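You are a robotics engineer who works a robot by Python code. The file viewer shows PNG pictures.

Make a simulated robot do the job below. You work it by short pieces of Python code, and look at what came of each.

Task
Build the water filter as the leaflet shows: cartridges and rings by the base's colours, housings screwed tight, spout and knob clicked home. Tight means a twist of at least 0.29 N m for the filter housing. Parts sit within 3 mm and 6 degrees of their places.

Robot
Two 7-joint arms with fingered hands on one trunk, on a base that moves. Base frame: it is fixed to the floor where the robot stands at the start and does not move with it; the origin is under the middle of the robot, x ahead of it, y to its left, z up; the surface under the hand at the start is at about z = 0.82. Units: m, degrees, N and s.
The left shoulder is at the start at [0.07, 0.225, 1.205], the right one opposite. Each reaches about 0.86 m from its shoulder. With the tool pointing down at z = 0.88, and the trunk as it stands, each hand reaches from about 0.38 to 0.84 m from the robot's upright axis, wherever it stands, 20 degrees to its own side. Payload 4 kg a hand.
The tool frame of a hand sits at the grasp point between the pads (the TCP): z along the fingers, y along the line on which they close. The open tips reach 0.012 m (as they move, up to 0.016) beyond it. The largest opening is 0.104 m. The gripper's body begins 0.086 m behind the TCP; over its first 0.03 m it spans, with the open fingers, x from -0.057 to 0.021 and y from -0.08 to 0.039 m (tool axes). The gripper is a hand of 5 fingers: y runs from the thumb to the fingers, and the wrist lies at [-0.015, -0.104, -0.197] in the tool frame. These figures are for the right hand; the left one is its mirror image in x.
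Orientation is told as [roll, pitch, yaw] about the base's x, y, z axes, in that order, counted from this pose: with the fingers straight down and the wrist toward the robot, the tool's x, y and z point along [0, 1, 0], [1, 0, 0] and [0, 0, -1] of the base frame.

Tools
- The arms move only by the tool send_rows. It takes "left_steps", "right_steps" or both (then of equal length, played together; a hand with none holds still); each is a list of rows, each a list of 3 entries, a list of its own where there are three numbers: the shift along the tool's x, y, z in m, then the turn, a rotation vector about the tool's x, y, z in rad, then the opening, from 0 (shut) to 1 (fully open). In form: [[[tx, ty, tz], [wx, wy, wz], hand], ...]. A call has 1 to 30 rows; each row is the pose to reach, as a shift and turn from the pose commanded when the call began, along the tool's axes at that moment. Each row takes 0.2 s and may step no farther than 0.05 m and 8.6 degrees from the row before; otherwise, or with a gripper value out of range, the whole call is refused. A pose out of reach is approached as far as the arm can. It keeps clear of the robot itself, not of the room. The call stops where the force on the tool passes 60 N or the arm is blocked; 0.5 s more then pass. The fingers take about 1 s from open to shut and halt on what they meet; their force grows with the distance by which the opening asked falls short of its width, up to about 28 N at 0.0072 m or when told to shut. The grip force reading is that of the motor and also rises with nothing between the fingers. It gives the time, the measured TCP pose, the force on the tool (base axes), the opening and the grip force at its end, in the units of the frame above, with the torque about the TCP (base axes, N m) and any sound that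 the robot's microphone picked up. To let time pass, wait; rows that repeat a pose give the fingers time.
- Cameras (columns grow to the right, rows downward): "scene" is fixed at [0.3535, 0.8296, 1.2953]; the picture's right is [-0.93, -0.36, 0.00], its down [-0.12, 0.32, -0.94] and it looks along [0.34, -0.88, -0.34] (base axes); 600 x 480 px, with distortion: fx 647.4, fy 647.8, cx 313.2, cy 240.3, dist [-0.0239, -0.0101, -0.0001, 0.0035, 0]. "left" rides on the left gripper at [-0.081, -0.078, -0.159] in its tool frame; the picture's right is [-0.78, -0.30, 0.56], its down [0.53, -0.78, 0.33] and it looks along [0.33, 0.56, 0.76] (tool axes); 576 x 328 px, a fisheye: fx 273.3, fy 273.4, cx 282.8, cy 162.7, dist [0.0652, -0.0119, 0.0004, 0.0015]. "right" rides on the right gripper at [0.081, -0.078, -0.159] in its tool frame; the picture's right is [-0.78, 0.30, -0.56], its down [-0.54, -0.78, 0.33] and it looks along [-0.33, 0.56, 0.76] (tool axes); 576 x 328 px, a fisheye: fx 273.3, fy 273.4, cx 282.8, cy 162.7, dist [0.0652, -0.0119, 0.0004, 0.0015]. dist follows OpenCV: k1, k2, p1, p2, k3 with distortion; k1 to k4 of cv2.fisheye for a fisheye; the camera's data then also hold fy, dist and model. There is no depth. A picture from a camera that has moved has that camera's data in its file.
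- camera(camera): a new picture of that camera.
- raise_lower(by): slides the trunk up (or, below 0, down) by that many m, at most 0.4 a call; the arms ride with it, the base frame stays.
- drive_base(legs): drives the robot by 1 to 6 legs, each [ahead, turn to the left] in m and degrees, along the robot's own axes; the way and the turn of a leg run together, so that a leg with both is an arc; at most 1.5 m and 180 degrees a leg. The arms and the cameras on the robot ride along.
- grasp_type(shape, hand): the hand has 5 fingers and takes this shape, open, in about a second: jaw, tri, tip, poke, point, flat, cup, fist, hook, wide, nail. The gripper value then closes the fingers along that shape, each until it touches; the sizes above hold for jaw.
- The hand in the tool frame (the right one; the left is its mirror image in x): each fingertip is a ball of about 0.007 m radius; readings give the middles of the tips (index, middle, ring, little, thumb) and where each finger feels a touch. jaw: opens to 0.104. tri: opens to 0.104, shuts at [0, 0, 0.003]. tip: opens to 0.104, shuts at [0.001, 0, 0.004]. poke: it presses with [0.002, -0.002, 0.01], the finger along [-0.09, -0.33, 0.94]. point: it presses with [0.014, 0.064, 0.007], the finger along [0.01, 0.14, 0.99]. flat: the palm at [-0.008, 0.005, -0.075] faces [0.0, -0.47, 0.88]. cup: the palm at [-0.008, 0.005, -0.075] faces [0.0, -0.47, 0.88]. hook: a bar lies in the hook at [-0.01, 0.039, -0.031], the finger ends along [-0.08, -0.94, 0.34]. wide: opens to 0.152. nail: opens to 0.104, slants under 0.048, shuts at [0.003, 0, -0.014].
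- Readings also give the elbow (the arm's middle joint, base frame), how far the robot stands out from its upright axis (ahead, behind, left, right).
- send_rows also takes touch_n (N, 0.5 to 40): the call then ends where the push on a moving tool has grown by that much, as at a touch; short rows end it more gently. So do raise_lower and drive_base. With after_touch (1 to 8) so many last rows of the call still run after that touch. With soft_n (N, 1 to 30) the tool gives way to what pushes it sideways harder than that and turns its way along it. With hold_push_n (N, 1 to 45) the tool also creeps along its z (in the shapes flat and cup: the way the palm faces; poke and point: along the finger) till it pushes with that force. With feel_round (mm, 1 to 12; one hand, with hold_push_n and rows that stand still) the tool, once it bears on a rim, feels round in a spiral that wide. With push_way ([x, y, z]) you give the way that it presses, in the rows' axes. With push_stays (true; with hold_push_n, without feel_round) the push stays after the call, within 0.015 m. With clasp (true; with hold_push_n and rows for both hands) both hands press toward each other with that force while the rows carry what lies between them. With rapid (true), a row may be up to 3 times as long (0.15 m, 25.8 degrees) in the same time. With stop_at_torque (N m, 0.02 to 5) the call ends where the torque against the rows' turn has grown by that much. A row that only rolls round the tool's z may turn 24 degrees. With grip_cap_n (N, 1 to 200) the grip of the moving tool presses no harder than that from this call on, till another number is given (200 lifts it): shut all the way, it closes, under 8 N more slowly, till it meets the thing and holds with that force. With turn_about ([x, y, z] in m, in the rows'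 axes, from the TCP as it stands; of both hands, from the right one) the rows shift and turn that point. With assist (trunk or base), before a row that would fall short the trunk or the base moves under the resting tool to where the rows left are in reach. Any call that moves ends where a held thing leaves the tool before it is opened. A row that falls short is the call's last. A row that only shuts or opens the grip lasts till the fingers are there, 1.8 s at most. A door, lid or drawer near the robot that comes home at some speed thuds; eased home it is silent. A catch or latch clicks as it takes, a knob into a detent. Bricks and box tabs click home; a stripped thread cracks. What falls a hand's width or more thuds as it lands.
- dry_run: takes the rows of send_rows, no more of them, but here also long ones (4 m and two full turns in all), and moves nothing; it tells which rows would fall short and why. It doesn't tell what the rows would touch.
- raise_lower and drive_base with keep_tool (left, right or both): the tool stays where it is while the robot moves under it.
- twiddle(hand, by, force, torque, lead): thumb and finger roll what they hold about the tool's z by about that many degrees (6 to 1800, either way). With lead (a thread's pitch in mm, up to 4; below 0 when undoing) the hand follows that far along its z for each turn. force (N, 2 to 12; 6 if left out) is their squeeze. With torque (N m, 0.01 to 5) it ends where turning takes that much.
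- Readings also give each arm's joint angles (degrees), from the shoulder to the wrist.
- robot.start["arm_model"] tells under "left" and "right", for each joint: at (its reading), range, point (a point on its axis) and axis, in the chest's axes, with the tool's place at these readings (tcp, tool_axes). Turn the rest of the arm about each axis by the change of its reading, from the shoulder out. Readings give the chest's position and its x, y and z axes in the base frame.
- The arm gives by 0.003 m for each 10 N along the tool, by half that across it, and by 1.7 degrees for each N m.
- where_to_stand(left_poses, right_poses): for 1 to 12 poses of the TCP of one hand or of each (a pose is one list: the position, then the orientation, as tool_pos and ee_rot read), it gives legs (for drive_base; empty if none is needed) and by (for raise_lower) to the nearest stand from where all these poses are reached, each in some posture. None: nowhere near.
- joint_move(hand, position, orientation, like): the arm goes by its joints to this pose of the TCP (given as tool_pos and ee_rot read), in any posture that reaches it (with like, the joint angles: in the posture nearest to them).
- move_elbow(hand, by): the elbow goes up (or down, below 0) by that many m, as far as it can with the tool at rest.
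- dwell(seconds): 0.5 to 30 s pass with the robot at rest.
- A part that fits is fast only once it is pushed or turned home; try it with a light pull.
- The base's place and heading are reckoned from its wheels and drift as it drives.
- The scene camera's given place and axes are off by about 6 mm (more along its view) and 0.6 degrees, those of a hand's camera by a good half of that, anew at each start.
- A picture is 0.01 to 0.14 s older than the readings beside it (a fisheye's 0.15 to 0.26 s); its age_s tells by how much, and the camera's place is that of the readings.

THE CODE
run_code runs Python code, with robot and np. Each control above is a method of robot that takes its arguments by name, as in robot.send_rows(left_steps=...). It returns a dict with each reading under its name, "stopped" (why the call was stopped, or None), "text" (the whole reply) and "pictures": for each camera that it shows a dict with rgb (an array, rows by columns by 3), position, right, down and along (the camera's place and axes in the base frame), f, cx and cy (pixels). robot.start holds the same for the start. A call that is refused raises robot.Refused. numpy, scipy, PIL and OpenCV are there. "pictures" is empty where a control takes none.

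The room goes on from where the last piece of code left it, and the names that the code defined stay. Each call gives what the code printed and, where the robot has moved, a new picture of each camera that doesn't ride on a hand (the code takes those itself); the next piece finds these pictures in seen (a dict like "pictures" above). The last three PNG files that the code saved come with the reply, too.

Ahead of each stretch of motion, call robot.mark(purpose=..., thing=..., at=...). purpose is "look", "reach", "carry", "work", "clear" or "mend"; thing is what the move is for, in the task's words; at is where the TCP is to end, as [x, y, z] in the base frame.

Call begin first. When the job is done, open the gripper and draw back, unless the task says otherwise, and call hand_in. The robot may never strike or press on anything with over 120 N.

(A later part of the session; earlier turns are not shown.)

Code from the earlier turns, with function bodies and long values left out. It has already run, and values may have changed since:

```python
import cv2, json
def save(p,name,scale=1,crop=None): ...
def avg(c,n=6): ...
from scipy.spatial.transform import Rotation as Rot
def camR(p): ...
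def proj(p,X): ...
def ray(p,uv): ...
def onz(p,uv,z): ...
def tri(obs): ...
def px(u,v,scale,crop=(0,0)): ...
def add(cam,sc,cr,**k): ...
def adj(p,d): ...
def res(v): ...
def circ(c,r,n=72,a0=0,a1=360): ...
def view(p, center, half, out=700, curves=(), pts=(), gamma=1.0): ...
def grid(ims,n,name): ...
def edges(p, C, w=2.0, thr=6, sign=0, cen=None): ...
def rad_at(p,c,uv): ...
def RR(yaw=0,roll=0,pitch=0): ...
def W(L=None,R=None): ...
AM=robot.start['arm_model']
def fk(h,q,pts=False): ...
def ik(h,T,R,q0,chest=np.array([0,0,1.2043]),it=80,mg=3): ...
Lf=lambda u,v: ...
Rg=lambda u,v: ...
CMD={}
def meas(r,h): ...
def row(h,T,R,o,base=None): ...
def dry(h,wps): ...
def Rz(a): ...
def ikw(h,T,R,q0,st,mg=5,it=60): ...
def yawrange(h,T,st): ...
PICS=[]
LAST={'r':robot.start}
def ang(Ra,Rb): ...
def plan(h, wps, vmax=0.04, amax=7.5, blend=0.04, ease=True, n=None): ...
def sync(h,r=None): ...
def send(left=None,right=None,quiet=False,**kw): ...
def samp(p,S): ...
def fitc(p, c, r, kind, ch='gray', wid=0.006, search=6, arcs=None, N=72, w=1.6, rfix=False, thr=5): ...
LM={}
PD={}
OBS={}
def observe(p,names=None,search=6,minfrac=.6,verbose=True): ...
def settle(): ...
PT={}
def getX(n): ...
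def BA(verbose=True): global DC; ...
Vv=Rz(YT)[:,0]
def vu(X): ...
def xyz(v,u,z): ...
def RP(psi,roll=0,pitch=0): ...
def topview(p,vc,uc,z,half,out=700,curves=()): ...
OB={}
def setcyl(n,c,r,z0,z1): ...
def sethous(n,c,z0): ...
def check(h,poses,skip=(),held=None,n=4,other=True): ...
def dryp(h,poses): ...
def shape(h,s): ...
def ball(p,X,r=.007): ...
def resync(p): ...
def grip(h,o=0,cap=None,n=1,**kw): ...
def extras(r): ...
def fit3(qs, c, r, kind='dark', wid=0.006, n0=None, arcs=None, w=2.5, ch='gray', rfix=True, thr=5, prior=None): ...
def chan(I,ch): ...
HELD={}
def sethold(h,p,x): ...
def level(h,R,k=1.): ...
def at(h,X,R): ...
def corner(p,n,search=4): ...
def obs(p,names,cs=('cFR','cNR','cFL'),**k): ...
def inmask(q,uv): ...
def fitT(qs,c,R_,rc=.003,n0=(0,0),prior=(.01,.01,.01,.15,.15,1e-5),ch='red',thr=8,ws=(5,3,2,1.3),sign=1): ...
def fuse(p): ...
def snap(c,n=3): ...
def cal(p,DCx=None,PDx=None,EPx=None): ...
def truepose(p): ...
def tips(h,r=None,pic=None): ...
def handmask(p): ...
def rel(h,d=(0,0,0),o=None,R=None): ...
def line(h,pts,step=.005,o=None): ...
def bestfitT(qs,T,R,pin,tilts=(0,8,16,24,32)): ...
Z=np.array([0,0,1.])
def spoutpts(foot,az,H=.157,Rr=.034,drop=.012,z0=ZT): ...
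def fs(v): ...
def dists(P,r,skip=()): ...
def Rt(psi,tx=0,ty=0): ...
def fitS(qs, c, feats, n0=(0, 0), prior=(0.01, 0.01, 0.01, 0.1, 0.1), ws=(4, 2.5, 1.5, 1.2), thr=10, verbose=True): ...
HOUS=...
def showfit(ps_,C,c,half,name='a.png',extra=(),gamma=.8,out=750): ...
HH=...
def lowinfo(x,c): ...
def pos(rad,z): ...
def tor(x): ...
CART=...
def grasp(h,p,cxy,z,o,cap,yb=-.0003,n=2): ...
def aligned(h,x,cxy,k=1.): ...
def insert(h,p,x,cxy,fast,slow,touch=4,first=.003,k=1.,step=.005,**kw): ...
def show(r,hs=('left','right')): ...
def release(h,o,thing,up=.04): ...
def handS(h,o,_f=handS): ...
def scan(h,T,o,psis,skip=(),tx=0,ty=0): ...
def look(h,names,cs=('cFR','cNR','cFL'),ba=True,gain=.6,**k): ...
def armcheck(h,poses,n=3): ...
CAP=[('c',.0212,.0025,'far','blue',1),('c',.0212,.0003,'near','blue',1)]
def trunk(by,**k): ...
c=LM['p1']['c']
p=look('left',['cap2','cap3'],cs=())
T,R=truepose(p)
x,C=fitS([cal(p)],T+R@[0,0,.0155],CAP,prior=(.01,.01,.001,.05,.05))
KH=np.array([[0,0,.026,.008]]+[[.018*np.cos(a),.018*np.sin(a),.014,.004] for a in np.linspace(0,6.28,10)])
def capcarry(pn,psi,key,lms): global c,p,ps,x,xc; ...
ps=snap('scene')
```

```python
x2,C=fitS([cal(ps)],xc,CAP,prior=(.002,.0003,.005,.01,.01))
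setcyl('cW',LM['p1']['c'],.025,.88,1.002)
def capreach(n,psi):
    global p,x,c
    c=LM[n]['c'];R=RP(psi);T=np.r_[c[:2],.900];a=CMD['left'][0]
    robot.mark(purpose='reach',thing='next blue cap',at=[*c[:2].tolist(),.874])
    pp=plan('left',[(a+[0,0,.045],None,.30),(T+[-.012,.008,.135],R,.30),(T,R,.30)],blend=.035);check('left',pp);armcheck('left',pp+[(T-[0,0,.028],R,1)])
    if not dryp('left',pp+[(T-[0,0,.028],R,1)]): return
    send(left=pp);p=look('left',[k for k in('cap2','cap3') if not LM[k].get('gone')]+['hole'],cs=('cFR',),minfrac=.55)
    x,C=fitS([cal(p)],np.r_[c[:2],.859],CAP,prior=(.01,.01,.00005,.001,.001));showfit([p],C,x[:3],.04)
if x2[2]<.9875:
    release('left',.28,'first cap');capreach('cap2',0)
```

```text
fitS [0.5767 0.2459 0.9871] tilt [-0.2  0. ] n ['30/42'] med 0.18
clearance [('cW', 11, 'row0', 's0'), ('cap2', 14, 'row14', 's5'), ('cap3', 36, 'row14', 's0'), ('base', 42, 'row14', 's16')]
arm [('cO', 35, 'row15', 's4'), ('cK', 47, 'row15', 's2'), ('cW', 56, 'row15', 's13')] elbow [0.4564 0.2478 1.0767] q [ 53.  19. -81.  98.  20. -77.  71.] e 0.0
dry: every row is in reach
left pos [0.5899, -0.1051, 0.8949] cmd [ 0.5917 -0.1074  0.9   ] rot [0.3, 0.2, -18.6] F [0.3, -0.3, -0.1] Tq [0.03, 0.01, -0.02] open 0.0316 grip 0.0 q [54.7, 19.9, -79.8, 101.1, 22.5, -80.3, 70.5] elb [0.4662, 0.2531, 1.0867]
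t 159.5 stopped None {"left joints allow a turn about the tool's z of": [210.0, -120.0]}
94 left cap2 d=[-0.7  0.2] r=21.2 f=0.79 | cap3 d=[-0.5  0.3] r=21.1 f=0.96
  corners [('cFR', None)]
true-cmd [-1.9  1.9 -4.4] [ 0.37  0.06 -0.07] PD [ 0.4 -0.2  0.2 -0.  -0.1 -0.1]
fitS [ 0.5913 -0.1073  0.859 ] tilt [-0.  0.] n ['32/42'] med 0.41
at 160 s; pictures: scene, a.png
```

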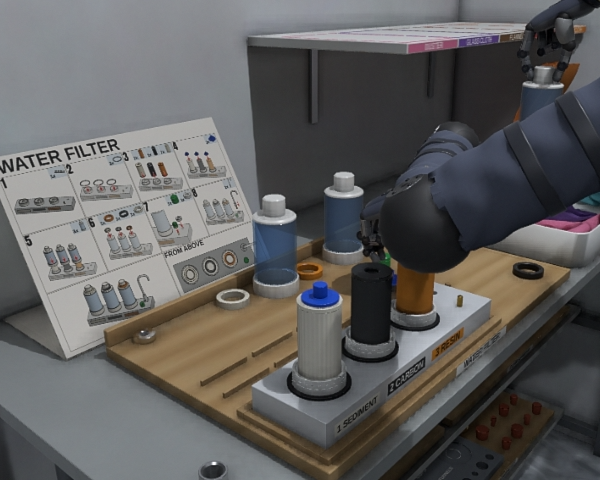

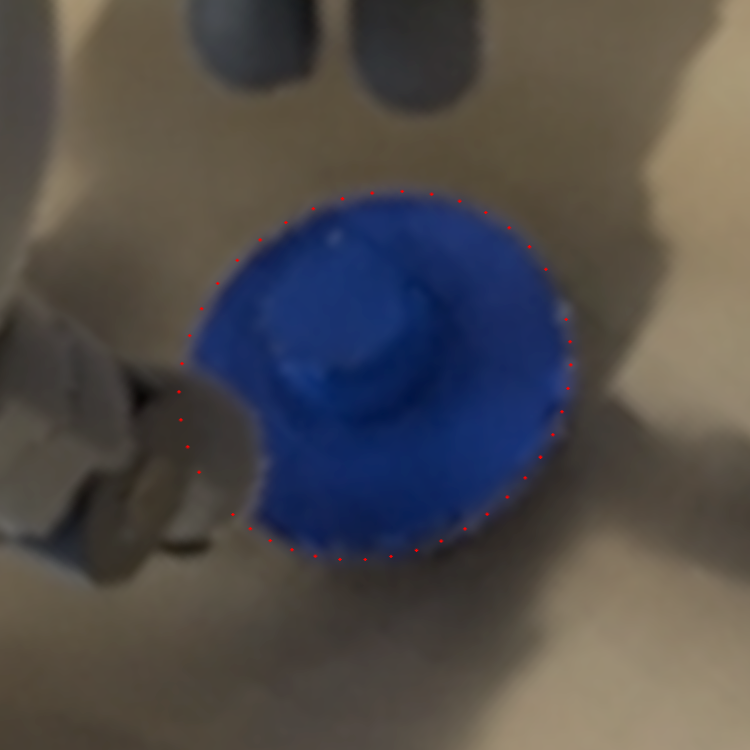

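```python
ps=snap('scene');x1,_=fitS([cal(ps)],xc,CAP,prior=(.002,.0001,.005,.005,.005));x1,_=fitS([cal(PICS[0])],np.r_[LM['cap3']['c'][:2],.859],CAP,prior=(.002,.0001,.005,.005,.005))
r=grasp('left',p,x,.8745,.27,8,yb=.0005)
LM['cap2']['gone']=True;del OB['cap2']
robot.mark(purpose='carry',thing='second cap onto the black cartridge',at=[*LM['p2']['c'][:2].tolist(),1.001])
def capcarry(pn,psi,key,lms):
    global p,ps,x,c,xc
    c=LM[pn]['c'];R=RP(psi);T=at('left',[c[0],c[1],1.008],R);a=CMD['left'][0]
    pp=plan('left',[(a+.05*Z,None),(np.r_[a[:2]*.9+T[:2]*.1,1.05],None),(T+[0,0,.028],R),(T,R)],blend=.04);check('left',pp,held=KH,n=4)
    if not dryp('left',pp): return
    send(left=pp);p=look('left',lms,minfrac=.55);ps=snap('scene');T,R=truepose(p)
    x,C=fitS([cal(p),cal(ps)],T+R@HELD['left'][0],CAP,prior=(.01,.01,.0007,.03,.03));print('cap in tool',R.T@(x[:3]-T))
    q=cal(p);q['mask']=q['mask'].copy();cv2.fillPoly(q['mask'],[proj(q,circ(x[:3],.023)).round().astype(np.int32)],1)
    xc,C2=fitS([q,cal(ps)],np.r_[c[:2],.8807],[f for f in CART[key] if not(f[0]=='c' and f[2]<.01)],prior=(.0007,.0007,.0003,.012,.012))
    xc=xc[:3]+Rot.from_rotvec([xc[3],xc[4],0]).as_matrix()@[0,0,.105];print('cart top',xc,'post',c,'off',(x[:2]-xc[:2])*1000)
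    showfit([p,ps],[np.vstack([a_,b_]) for a_,b_ in zip(C,C2)],x[:3]-.012*Z,.05)
capcarry('p2',-20,'K',['hole','cap3'])
```

```text
fitS [0.5763 0.2459 0.9878] tilt [1.4 0. ] n ['37/42'] med 0.25
fitS [ 0.5706 -0.169   0.8577] tilt [-0. -0.] n ['38/42'] med 0.2
grasp d [ 0.0011 -0.0016 -0.021 ]
left pos [0.5917, -0.1086, 0.8735] cmd [ 0.5916 -0.1079  0.8763] rot [0.3, 0.2, -18.6] F [-0.4, -0.7, 0.2] Tq [0.01, -0.02, -0.01] open 0.0085 grip 5.3 q [52.9, 19.1, -80.6, 98.1, 20.4, -77.6, 70.7] elb [0.4582, 0.2457, 1.0797]
t 162.5 stopped None {'left_mean force': [-0.18, -0.17, 0.21], 'left_touch': [[-0.0038, 0.0051, 0.0038], [0.0064, 0.0069, 0.0045], None, None, [0.001, -0.0082, 0.0029]], "left joints allow a turn about the tool's z of": [170.0, -130.0]}
[[-0.0084, 0.0081, 0.0035], [0.0093, 0.0113, 0.0031], [0.0257, -0.007, -0.0588], [0.0359, -0.0075, -0.0643], [0.0001, -0.0142, 0.0028]] [[-0.0038, 0.0051, 0.0038], [0.0064, 0.0069, 0.0045], None, None, [0.001, -0.0082, 0.0029]]
clearance [('cK', 4, 'row11', 's30'), ('cap3', 23, 'row0', 's35'), ('cO', 38, 'row7', 's30'), ('base', 48, 'row0', 's38')]
dry: every row is in reach
left pos [0.5452, 0.1485, 1.0198] cmd [0.5455 0.1504 1.0235] rot [0.3, 0.3, -38.6] F [-0.1, 1.1, -0.7] Tq [0.01, -0.03, -0.02] open 0.009 grip 5.6 q [50.6, 75.8, -57.7, 134.0, 60.7, -59.5, 31.7] elb [0.3289, 0.497, 1.2108]
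t 165.4 stopped None {'left_touch': [[-0.0042, 0.005, 0.0035], [0.0067, 0.0081, 0.0041], None, None, [0.0011, -0.0083, 0.0034]], "left joints allow a turn about the tool's z of": [210.0, -120.0]}
96 left hole d=[ 1.1 -0.9] r=6.6 f=1.00 | cap3 d=[ 1.3 -1.2] r=21.4 f=0.82
  corners [('cFR', array([-0.7, -0.7])), ('cNR', array([-0.6, -0.8])), ('cFL', None)]
true-cmd [-0.4 -0.7 -3.4] [ 0.3  -0.03 -0.  ] PD [-0.6  0.3 -0.4  0.9  0.5 -0.8]
fitS [0.5466 0.1518 1.0047] tilt [-0.7  2. ] n ['18/42', '28/42'] med 0.24
cap in tool [ 0.0025 -0.0001  0.0154]
fitS [0.547  0.1495 0.8808] tilt [-0.1  0.2] n ['44/65', '57/65'] med 0.18
cart top [0.5474 0.1497 0.9858] post [0.5461 0.1505 0.9001] off [-0.7578  2.1333]
at 166 s; pictures: scene, a.png
```

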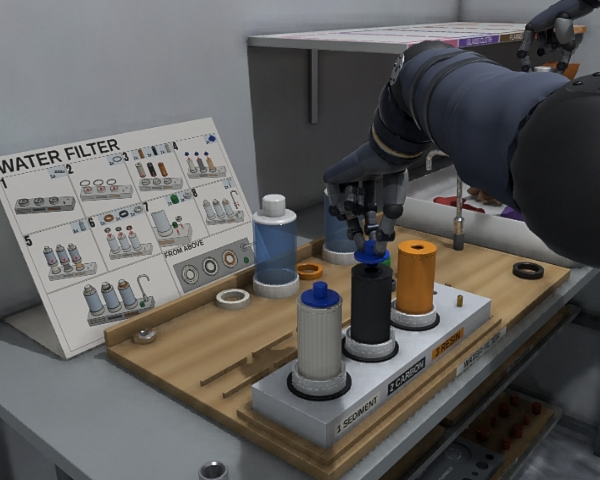

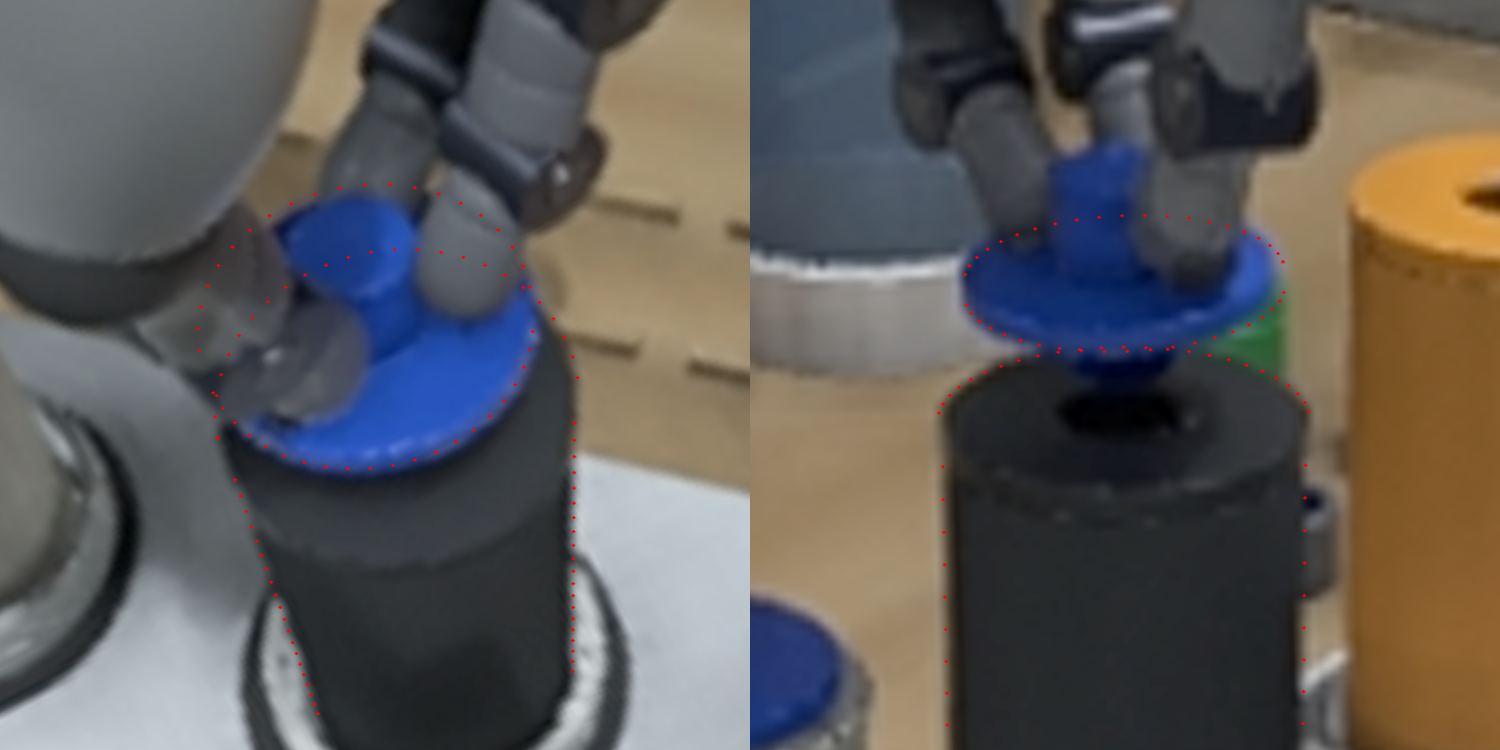

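```python
r=insert('left',p,x,xc,.015,.026,k=.6,touch=6)
p=look('left',['hole','cap3']);ps=snap('scene',5);print(LAST['r']['left_mean force'],truepose(p)[0])
x2,C=fitS([cal(p),cal(ps)],xc,CAP,prior=(.002,.002,.005,.02,.02))
grid([view(cal(ps),np.r_[LM[k]['c'][:2],.9857],.035,750,[circ(np.r_[LM[k]['c'][:2],.9857],.025),circ(np.r_[LM[k]['c'][:2],.9857],.0212)]) for k in('p1','p2')],2,'a.png')
```

```text
left pos [0.5452, 0.1466, 1.0011] cmd [0.5452 0.1466 1.0011] rot [1.3, -0.5, -38.4] F [1.1, 0.0, -0.1] Tq [-0.03, 0.02, 0.0] open 0.009 grip 7.6 q [47.9, 74.7, -59.2, 134.0, 54.9, -57.9, 33.6] elb [0.3302, 0.4997, 1.2022]
t 168.4 stopped stopped in row 9 (left hand): the force on the tool changed by as much as was asked; the commanded pose now lies on the row's line, as far along as the tool got {'left_touch': [[-0.0039, 0.0037, 0.0038], [0.0067, 0.0074, 0.0034], None, None, [0.0005, -0.0078, 0.003]], "left joints allow a turn about the tool's z of": [210.0, -120.0]}
went down 0.019 bottom at 0.9857
98 left hole d=[ 0.9 -0.7] r=6.7 f=1.00 | cap3 d=[ 0.9 -1. ] r=21.5 f=0.78
  corners [('cFR', array([-0.5, -0.6])), ('cNR', None), ('cFL', None)]
true-cmd [ 0.8 -0.  -0.3] [ 0.02 -0.07 -0.07] PD [-0.5  0.3 -0.3  0.7  0.3 -0.5]
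[-0.61, 0.38, 0.89] [0.546  0.1466 1.0008]
fitS [0.5478 0.1491 0.9867] tilt [-0.8  0.6] n ['18/42', '30/42'] med 0.21
at 169 s; pictures: scene, a.png
```

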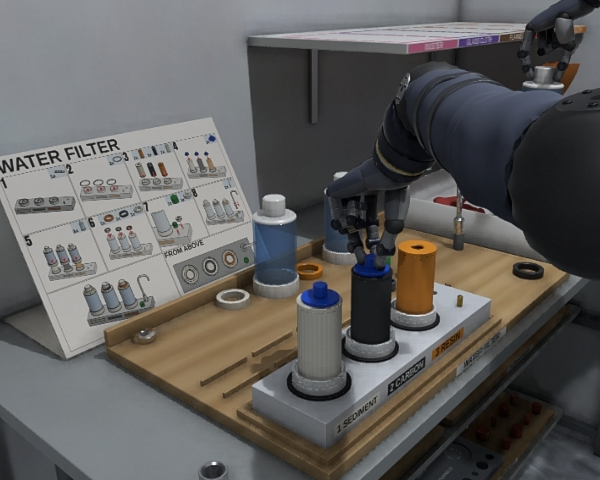

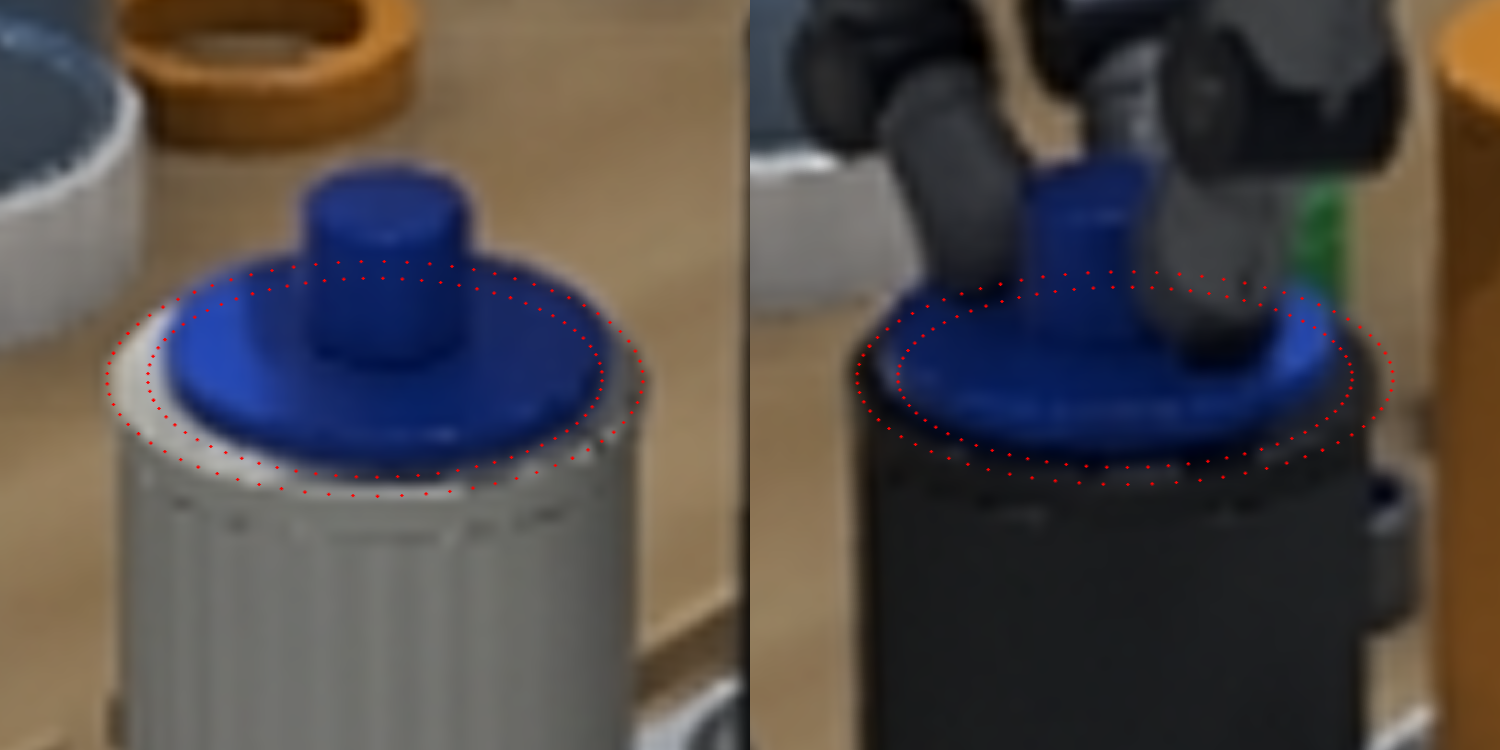

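```python
setcyl('cK',LM['p2']['c'],.025,.88,1.002)
a=CMD['left'][0]
for psi in (-20,-10,0,10):
    R=RP(psi);T=np.r_[LM['cap3']['c'][:2],.8745]
    print(psi);armcheck('left',[(T+[0,0,.1],R,.3),(T,R,.3)]);check('left',[(T,R,.3)],skip=('cap3',))
```

```text
-20
arm [('cO', 30, 'row1', 's3'), ('cK', 31, 'row1', 's2'), ('cW', 57, 'row1', 's13')] elbow [0.4486 0.2142 1.0612] q [ 50.  13. -76.  93.  24. -69.  49.] e 0.0
clearance [('green', 21, 'row0', 's5'), ('hB', 49, 'row0', 's15'), ('hBk', 66, 'row0', 's15'), ('base', 67, 'row0', 's18')]
-10
arm [('cO', 29, 'row1', 's3'), ('cK', 32, 'row1', 's1'), ('cW', 61, 'row1', 's13')] elbow [0.4466 0.2018 1.0585] q [ 50.  11. -77.  93.  19. -75.  60.] e 0.0
clearance [('green', 23, 'row0', 's5'), ('hB', 55, 'row0', 's9'), ('base', 70, 'row0', 's18'), ('hBk', 72, 'row0', 's9')]
0
arm [('cO', 29, 'row1', 's3'), ('cK', 33, 'row1', 's13'), ('cW', 67, 'row1', 's13')] elbow [0.4445 0.187  1.0565] q [ 50.   8. -78.  92.  16. -81.  69.] e 0.0
clearance [('green', 22, 'row0', 's0'), ('hB', 56, 'row0', 's9'), ('hBk', 72, 'row0', 's9'), ('base', 74, 'row0', 's18')]
10
arm [('cO', 30, 'row1', 's2'), ('cK', 31, 'row1', 's13'), ('cW', 75, 'row1', 's13')] elbow [0.4417 0.1702 1.055 ] q [ 50.   5. -78.  90.  13. -88.  78.] e 0.0
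clearance [('green', 21, 'row0', 's0'), ('hB', 55, 'row0', 's4'), ('base', 70, 'row0', 's14'), ('hBk', 72, 'row0', 's4')]
at 169 s; pictures: none, as the robot has not moved
```

```python
release('left',.28,'second cap')
capreach('cap3',-15)
```

```text
clearance [('cK', 8, 'row0', 's16'), ('cap3', 14, 'row13', 's5'), ('green', 36, 'row13', 's5'), ('cO', 45, 'row4', 's16')]
arm [('cO', 33, 'row14', 's3'), ('cK', 34, 'row14', 's1'), ('cW', 57, 'row14', 's13')] elbow [0.4558 0.2097 1.0704] q [ 53.  13. -80.  93.  23. -70.  58.] e 0.0
dry: every row is in reach
left pos [0.5739, -0.1689, 0.9023] cmd [ 0.571 -0.169  0.9  ] rot [0.0, -0.1, -33.7] F [-0.2, 0.5, -0.4] Tq [-0.02, 0.01, 0.04] open 0.0318 grip 0.1 q [54.7, 13.1, -78.3, 95.8, 25.6, -73.8, 56.8] elb [0.4627, 0.2115, 1.079]
t 173.6 stopped None {"left joints allow a turn about the tool's z of": [140.0, -70.0]}
100 left cap3 d=[-0.4 -0.1] r=21.2 f=0.75
  corners [('cFR', None)]
true-cmd [2.6 0.2 2.3] [-0.09 -0.14 -0.2 ] PD [ 0.2  0.1  0.1  0.  -0.1 -0. ]
fitS [ 0.5708 -0.1688  0.859 ] tilt [0. 0.] n ['33/42'] med 0.33
at 174 s; pictures: scene, a.png
```

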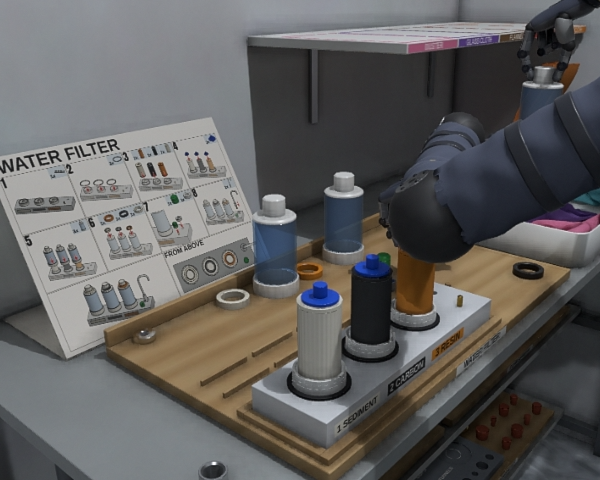

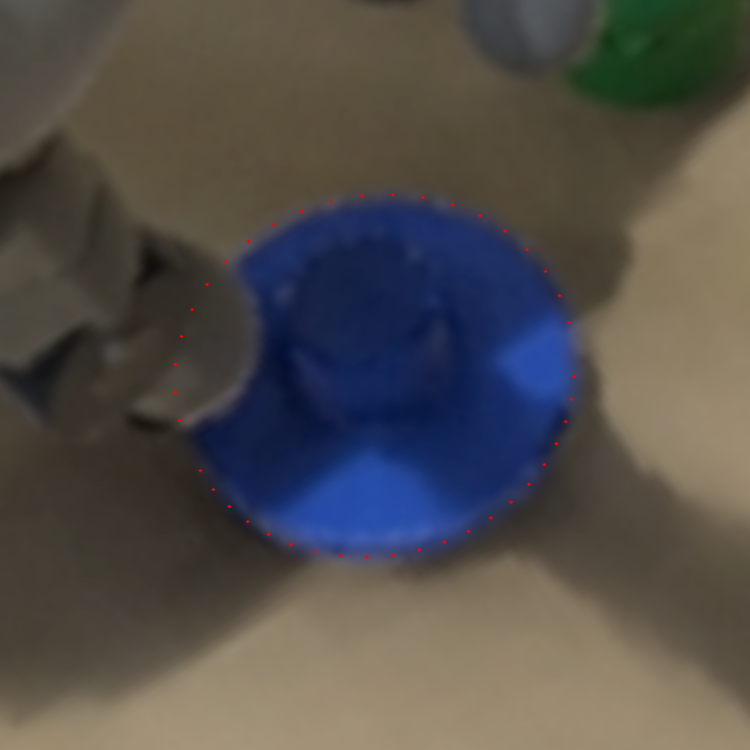

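```python
pcap3=p
r=grasp('left',p,x,.8745,.27,8,yb=.0005)
LM['cap3']['gone']=True; OB.pop('cap3',None)
if r['left_opening']>.010:
    robot.mark(purpose='carry',thing='third blue cap',at=[*LM['p3']['c'][:2].tolist(),1.001])
    capcarry('p3',-45,'O',['hole'])
```

```text
grasp d [-0.0032  0.0003 -0.0278]
left pos [0.5684, -0.1692, 0.8739] cmd [ 0.5693 -0.1686  0.8736] rot [0.0, -0.2, -33.7] F [0.4, -0.1, -0.2] Tq [-0.02, 0.01, 0.02] open 0.0109 grip 6.2 q [52.6, 13.0, -80.5, 93.9, 22.9, -70.8, 58.2] elb [0.4587, 0.2129, 1.0703]
t 177.2 stopped None {'left_mean force': [0.18, -0.3, 0.27], 'left_touch': [[-0.0053, 0.0051, 0.0034], [0.006, 0.0063, 0.004], None, None, [-0.0003, -0.0078, 0.0027]], "left joints allow a turn about the tool's z of": [130.0, -100.0]}
[[-0.0096, 0.0087, 0.004], [0.0068, 0.0106, 0.0038], [0.0253, -0.007, -0.0582], [0.0356, -0.0072, -0.064], [-0.0003, -0.0141, 0.0018]] [[-0.0053, 0.0051, 0.0034], [0.006, 0.0063, 0.004], None, None, [-0.0003, -0.0078, 0.0027]]
clearance [('cO', 4, 'row11', 's30'), ('green', 35, 'row0', 's33'), ('cK', 53, 'row11', 's39'), ('hB', 54, 'row0', 's15')]
dry: every row is in reach
left pos [0.515, 0.0546, 1.0223] cmd [0.5138 0.0559 1.0235] rot [-0.2, 0.1, -63.3] F [0.1, 0.6, -0.3] Tq [-0.03, 0.02, -0.02] open 0.0078 grip 8.1 q [53.9, 59.5, -59.1, 131.8, 67.9, -64.6, 13.8] elb [0.3877, 0.4488, 1.1664]
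t 180.0 stopped None {'left_touch': [[-0.0049, 0.0051, 0.0035], [0.0066, 0.0069, 0.0053], None, None, [0.0013, -0.0084, 0.0029]], "left joints allow a turn about the tool's z of": [200.0, -130.0]}
101 left hole d=[1.3 0.1] r=6.5 f=0.97
  corners [('cFR', array([-0.9,  0.2])), ('cNR', array([-1., -0.])), ('cFL', None)]
true-cmd [ 0.2 -0.4 -1.7] [0.07 0.22 0.07] PD [-0.8 -0.1 -0.2  0.1  0.6 -0.9]
fitS [0.5156 0.0555 1.0061] tilt [-0.5  0.2] n ['19/42', '15/42'] med 0.14
cap in tool [0.0015 0.0007 0.0157]
fitS [0.5145 0.0544 0.8807] tilt [-0.4 -0.3] n ['64/90', '36/90'] med 0.35
cart top [0.514  0.0552 0.9857] post [0.5143 0.0557 0.9001] off [1.6165 0.3078]
at 181 s; pictures: scene, a.png
```

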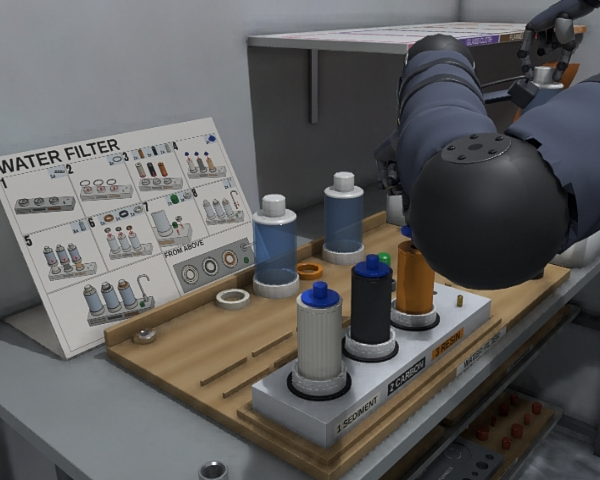

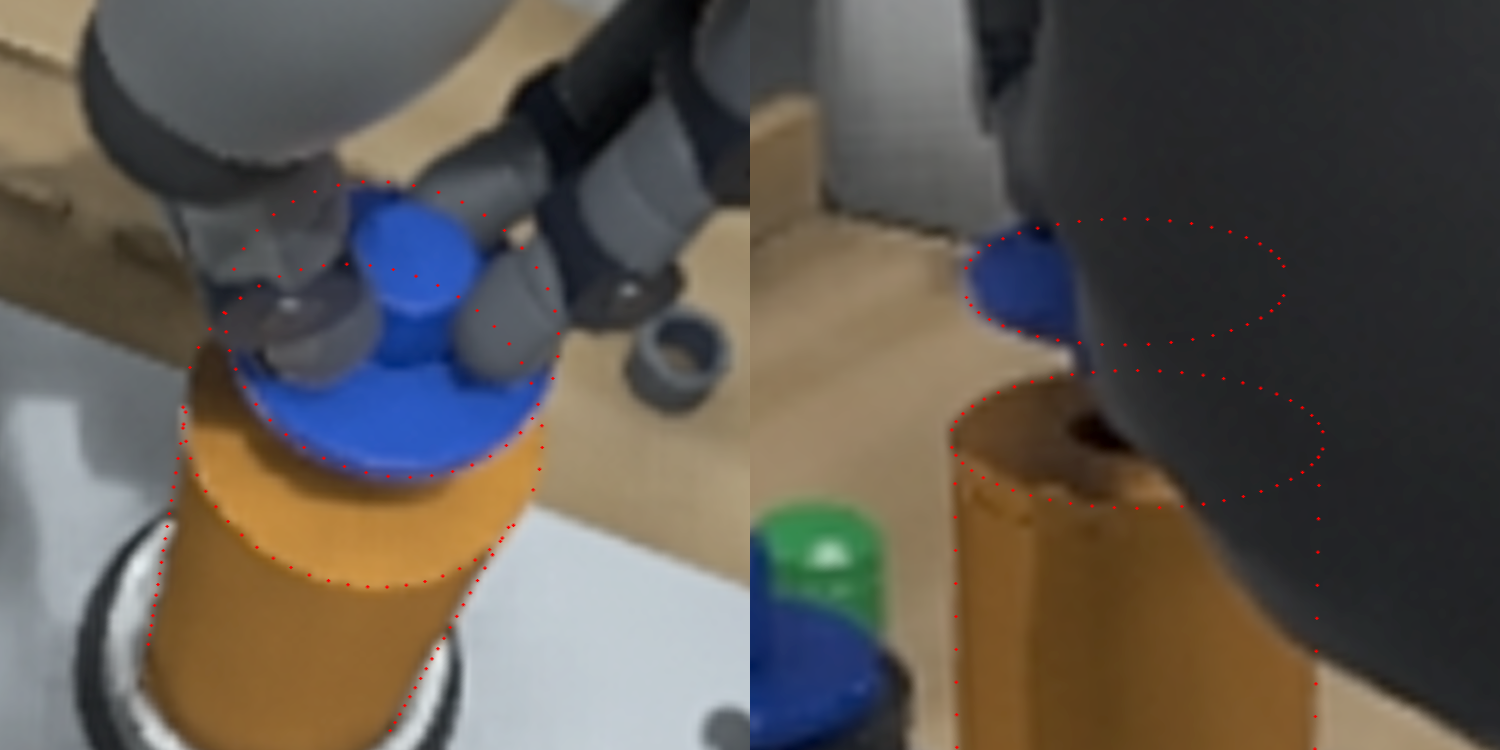

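```python
robot.mark(purpose='work',thing='third blue cap',at=[*xc[:2].tolist(),1.001])
r=insert('left',p,x,xc,.015,.026,k=.6,touch=5)
```

```text
left pos [0.5122, 0.0547, 1.002] cmd [0.5122 0.0547 1.002 ] rot [0.2, 0.1, -63.4] F [-0.1, -0.4, 2.1] Tq [0.02, 0.0, 0.01] open 0.0091 grip 7.8 q [51.2, 59.4, -60.5, 131.7, 63.9, -62.6, 13.9] elb [0.386, 0.4483, 1.1578]
t 183.0 stopped stopped in row 9 (left hand): the force on the tool changed by as much as was asked; the commanded pose now lies on the row's line, as far along as the tool got {'left_touch': [[-0.0036, 0.0047, 0.0039], [0.0062, 0.0064, 0.0036], None, None, [0.0013, -0.0083, 0.0026]], "left joints allow a turn about the tool's z of": [200.0, -70.0]}
went down 0.0198 bottom at 0.9863
at 183 s; pictures: scene
```

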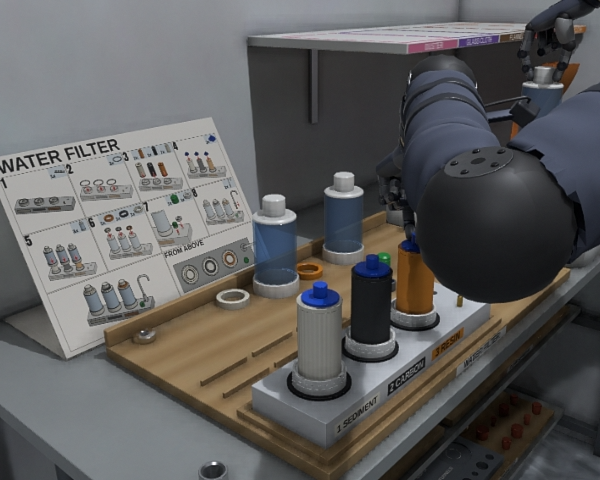

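```python
setcyl('cO',LM['p3']['c'],.025,.88,1.002)
r=LAST['r'];print(r['right_opening'],r['right_gripper_force'],r.get('right_touch'),r['chest position'])
def dtext(h,poses):
    t=robot.dry_run(**{h+'_steps':[row(h,*p) for p in poses]})['text'];return t
hA=np.r_[PT['hA'][:2],.986];P1=np.r_[LM['p1']['c'][:2],1.16];P1l=np.r_[LM['p1']['c'][:2],1.035]
a=CMD['left'][0]
for top in (60,90,120):
    poses=[(a+.04*Z,CMD['left'][1],.3),(hA+.04*Z,RP(-10),.5),(hA,RP(-10),.5),(hA+.17*Z,RP(20),0),(P1,RP(top),0),(P1l,RP(top),0)]+[(P1l,RP(s),0) for s in range(top-30,-241,-30)]
    print(top,dtext('left',poses)[:700]);print()
```

```text
0.0246 18.2 [[0.0073, 0.0149, 0.0041], [-0.0066, 0.0149, 0.0043], None, None, [0.0, -0.0196, 0.0034]] [0.0816, -0.0064, 1.2665]
60 every row is in reach
left fingertips at the last pose, as now bent (base frame): [[0.585, 0.255, 1.03], [0.566, 0.254, 1.03], [0.554, 0.237, 1.099], [0.542, 0.233, 1.105], [0.58, 0.233, 1.031]]

90 every row is in reach
left fingertips at the last pose, as now bent (base frame): [[0.585, 0.255, 1.03], [0.566, 0.254, 1.03], [0.554, 0.237, 1.099], [0.542, 0.233, 1.105], [0.58, 0.233, 1.031]]

120 every row is in reach
left fingertips at the last pose, as now bent (base frame): [[0.585, 0.255, 1.03], [0.566, 0.254, 1.03], [0.554, 0.237, 1.099], [0.542, 0.233, 1.105], [0.58, 0.233, 1.031]]
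at 183 s; pictures: scene
```

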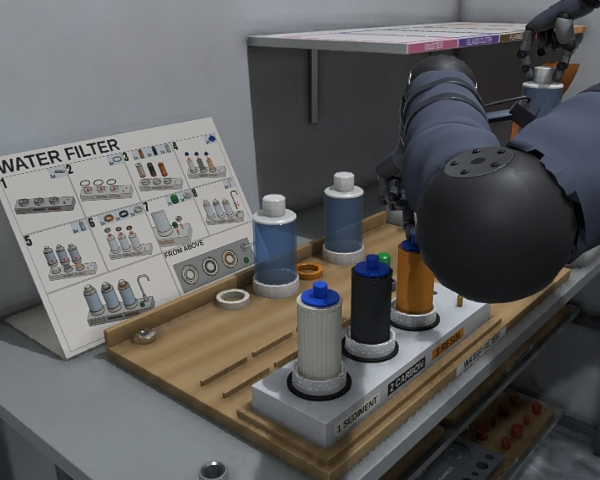

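```python
def housreach(h,n,psi,via,lms,cs=('cFR','cFL')):
    global p,ps,x
    c=PT[n];R=RP(psi);T=np.r_[c[:2],1.018];a=CMD[h][0]
    robot.mark(purpose='reach',thing='filter housing',at=[*c[:2].tolist(),.986])
    pp=plan(h,[(w[0],w[1],w[2]) for w in via]+[(T+[-.012,.006,.035],R,.52),(T,R,.52)],blend=.035);check(h,pp);armcheck(h,pp+[(T-[0,0,.032],R,1)])
    if not dryp(h,pp+[(T-[0,0,.032],R,1)]): return
    send(**{h:pp});p=look(h,lms,cs=cs,minfrac=.55);ps=snap('scene')
    x,C=fitS([cal(p),cal(ps)],np.r_[c[:2],.8406],HOUS,prior=(.003,.003,.0003,.005,.005));showfit([p,ps],C,x[:3]+.08*Z,.11)
release('left',.28,'third cap')
a=CMD['left'][0]
housreach('left','hA',-10,[(a+[0,0,.05],None,.32)],['rW'])
```

```text
clearance [('cO', 10, 'row0', 's0'), ('hAk', 16, 'row9', 's16'), ('hA', 36, 'row9', 's0'), ('cK', 57, 'row0', 's16')]
arm [('cW', 92, 'row10', 's13'), ('cK', 100, 'row10', 's2'), ('cO', 131, 'row10', 's3')] elbow [0.491  0.2642 1.1461] q [ 66.  23. -64.  76.  47. -66.  30.] e 0.0
dry: every row is in reach
left pos [0.7618, -0.0417, 1.0165] cmd [ 0.7641 -0.043   1.018 ] rot [-0.2, 0.2, -28.8] F [-0.1, 0.6, 0.3] Tq [0.0, 0.01, -0.02] open 0.0532 grip 0.1 q [67.4, 23.8, -62.5, 78.4, 48.1, -69.6, 29.4] elb [0.4941, 0.2703, 1.1565]
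t 186.9 stopped None {"left joints allow a turn about the tool's z of": [80.0, -100.0]}
103 left rW d=[0.8 2.4] r=23.1 f=0.56
  corners [('cFR', None), ('cFL', None)]
true-cmd [-2.9  0.6 -1.1] [-0.17  0.08 -0.34] PD [-0.2 -1.1 -0.5 -1.4  0.4 -0.2]
fitS [ 0.7657 -0.0448  0.8411] tilt [-0.2  0. ] n ['99/171', '123/171'] med 0.3
at 187 s; pictures: scene, a.png
```

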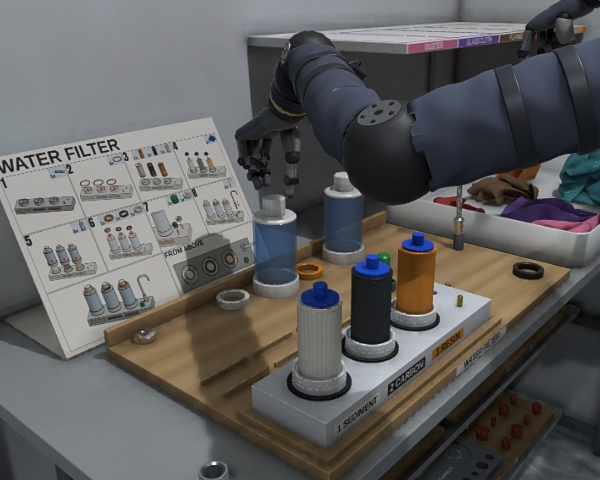

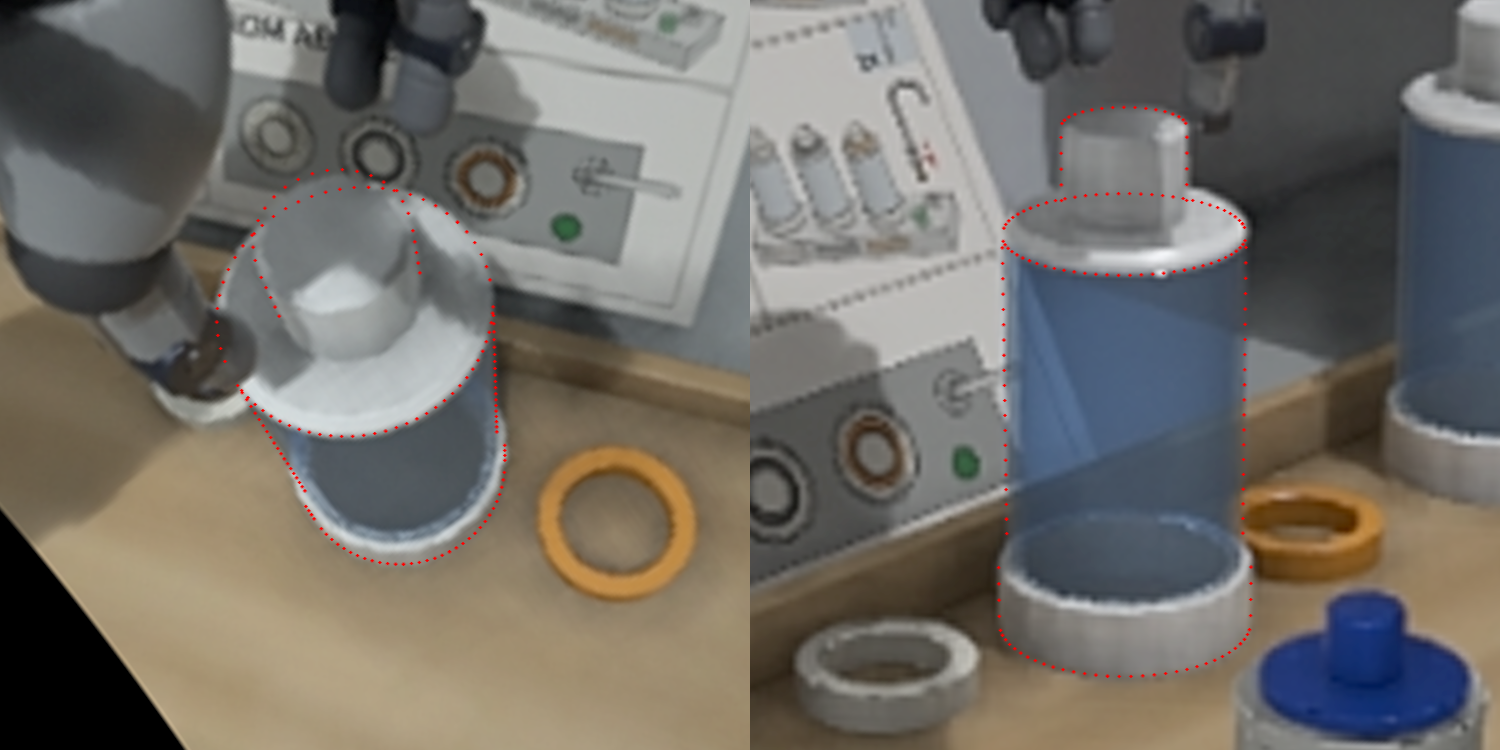

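```python
pA=p;xA=x
r=grasp('left',p,x[:2]+Rot.from_rotvec([x[3],x[4],0]).as_matrix()[:2,2]*.145*0,.9865,.48,18,yb=-.0003)
T0=CMD['left'][0].copy()
c=LM['p1']['c']
for psi in (60,90,120):
    armcheck('left',[(T0+.1*Z,RP(10),0),(np.r_[c[:2],1.16],RP(psi/2),0),(np.r_[c[:2],1.16],RP(psi),0)])
for psi in (120,90,60,30,0,-30,-60,-90,-120,-150,-180):
    print(psi,end=' ');armcheck('left',[(np.r_[c[:2],1.035],RP(s),0) for s in np.linspace(0,psi,6)],n=1)
print(AM['left'].get('range'))
```

```text
grasp d [ 0.0048 -0.0026 -0.0304]
left pos [0.7668, -0.0476, 0.9857] cmd [ 0.7671 -0.0452  0.987 ] rot [0.1, 0.0, -28.8] F [0.4, -0.5, -0.1] Tq [0.01, -0.01, 0.01] open 0.0278 grip 9.6 q [64.9, 22.3, -63.3, 75.2, 46.1, -65.8, 28.8] elb [0.4935, 0.2601, 1.1429]
t 190.2 stopped None {'left_mean force': [0.2, -0.26, 0.14], 'left_touch': [[-0.0052, 0.0116, 0.0037], [0.0074, 0.0136, 0.0046], None, None, [0.0007, -0.0212, 0.0026]], "left joints allow a turn about the tool's z of": [70.0, -100.0]}
[[-0.0088, 0.017, 0.0043], [0.0086, 0.0188, 0.0045], [0.0243, -0.0067, -0.0541], [0.0366, -0.0086, -0.0616], [0.0001, -0.0279, 0.0033]] [[-0.0052, 0.0116, 0.0037], [0.0074, 0.0136, 0.0046], None, None, [0.0007, -0.0212, 0.0026]]
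arm [('cW', 127, 'row0', 's13'), ('cK', 134, 'row0', 's13'), ('cO', 177, 'row0', 's1')] elbow [0.3592 0.4688 1.3664] q [ 133.   65. -120.  129.   74. -100.  108.] e 0.0
arm [('cW', 127, 'row0', 's13'), ('cK', 134, 'row0', 's13'), ('cO', 177, 'row0', 's1')] elbow [0.3973 0.4296 1.3889] q [ 129.   55. -120.  120.   86. -111.  136.] e 0.0001
arm [('cW', 127, 'row0', 's13'), ('cK', 134, 'row0', 's13'), ('cO', 177, 'row0', 's1')] elbow [0.4149 0.3932 1.4168] q [ 131.   46. -128.  108.  103. -112.  160.] e 0.0
120 arm [('cK', 183, 'row4', 's7')] elbow [0.4456 0.409  1.3017] q [ 101.   52. -110.  110.   85. -113.  167.] e 0.0
90 arm [('cK', 183, 'row5', 's7')] elbow [0.4235 0.4335 1.3037] q [ 103.   57. -112.  122.   69. -107.  144.] e 0.0
60 arm [('cW', 186, 'row5', 's5')] elbow [0.3662 0.4664 1.1753] q [  50.   64.  -52.  131.   41. -112.  100.] e 0.0
30 arm [('cW', 197, 'row1', 's7')] elbow [0.3134 0.5054 1.2189] q [ 46.  78. -51. 134.  46. -83.  76.] e 0.0
0 arm [('cW', 197, 'row0', 's7')] elbow [0.2755 0.5218 1.2558] q [ 45.  88. -51. 129.  61. -56.  41.] e 0.0002
-30 arm [('cW', 197, 'row5', 's7')] elbow [0.2746 0.5221 1.2571] q [ 45.  88. -51. 119.  92. -49. -10.] e 0.0
-60 arm [('cW', 197, 'row2', 's7')] elbow [0.3054 0.5101 1.23  ] q [ 48.  80. -49. 107. 111. -65. -50.] e 0.0001
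-90 arm [('cW', 194, 'row5', 's6')] elbow [0.3518 0.4828 1.2003] q [ 53.  70. -49.  96. 114. -88. -76.] e 0.0001
-120 arm [('cW', 179, 'row5', 's5')] elbow [0.3956 0.4477 1.1851] q [  59.   60.  -52.   88.  111. -108.  -98.] e 0.0
-150 arm [('cW', 179, 'row4', 's5')] elbow [0.4307 0.4288 1.2645] q [  90.   57.  -96.   85.  119. -107. -127.] e 0.0001
-180 arm [('cW', 182, 'row4', 's5')] elbow [0.4493 0.4061 1.2887] q [  97.   51. -106.   89.  112. -112. -150.] e 0.0002
[[-66.0, 170.0], [-23.0, 147.0], [-147.0, 147.0], [2.0, 144.0], [-164.0, 164.0], [-115.0, 115.0], [-172.0, 172.0]]
at 190 s; pictures: scene
```

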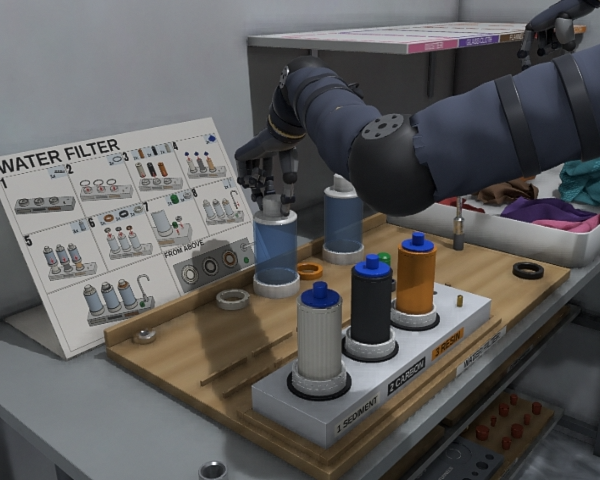

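```python
HELD['left']=(np.array([0,0,.146]),np.array([0,0,-1.]))
def housfit(h,lms,cs=('cFR','cNR','cFL'),half=.11,dz=.05,ba=True):
    global p,ps,x
    p=look(h,lms,cs=cs,minfrac=.55,ba=ba);ps=snap('scene');T,R=truepose(p);n=R@HELD[h][1]
    x,C=fitS([cal(p),cal(ps)],T+R@HELD[h][0],HOUS,n0=(-n[1],n[0]),prior=(.004,.004,.002,.03,.03));sethold(h,p,x)
    showfit([p,ps],C,x[:3]+dz*Z,half);return x
c=LM['p1']['c'];a=CMD['left'][0];R=RP(60);T=at('left',[c[0],c[1],1.008],R)
robot.mark(purpose='carry',thing='filter housing',at=[*c[:2].tolist(),1.045])
pp=plan('left',[(a+.05*Z,None),(np.r_[a[:2]*.45+T[:2]*.55,1.165],RP(25)),(T+[0,0,.022],R),(T,R)],blend=.04,vmax=.035)
check('left',pp,held=HH,skip=('hA','hAk'),n=5)
if dryp('left',pp):
    OB.pop('hA');OB.pop('hAk')
    send(left=pp);x=housfit('left',['hole'])
    print('off',(x[:2]-c[:2])*1000)
```

```text
clearance [('cW', -1, 'row14', 's33'), ('wall', 7, 'row0', 's36'), ('rO', 17, 'row0', 's39'), ('rW', 23, 'row0', 's34'), ('cK', 32, 'row10', 's42')]
dry: every row is in reach
left pos [0.5807, 0.2459, 1.1543] cmd [0.5782 0.2453 1.154 ] rot [-0.1, 0.1, 41.5] F [-0.5, 0.3, -1.6] Tq [0.0, 0.02, 0.01] open 0.0263 grip 18.1 q [99.2, 67.9, -82.0, 128.7, 66.7, -112.6, 102.9] elb [0.3806, 0.4707, 1.2918]
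t 193.6 stopped None {'left_touch': [[-0.0063, 0.0125, 0.0031], [0.0078, 0.0143, 0.0039], None, None, [0.0002, -0.0201, 0.0039]], "left joints allow a turn about the tool's z of": [260.0, -80.0]}
105 left 
  corners [('cFR', None), ('cNR', None), ('cFL', None)]
true-cmd [2.3 0.9 0.5] [ 0.05  0.12 -0.15] PD [0. 0. 0. 0. 0. 0.]
fitS [0.5793 0.2442 1.0115] tilt [-0.9 -1. ] n ['44/171', '84/171'] med 0.25
held (array([-0.001 , -0.0021,  0.143 ]), array([ 0.0254, -0.0047, -0.9997]))
off [ 1.1377 -1.0867]
at 194 s; pictures: scene, a.png
```

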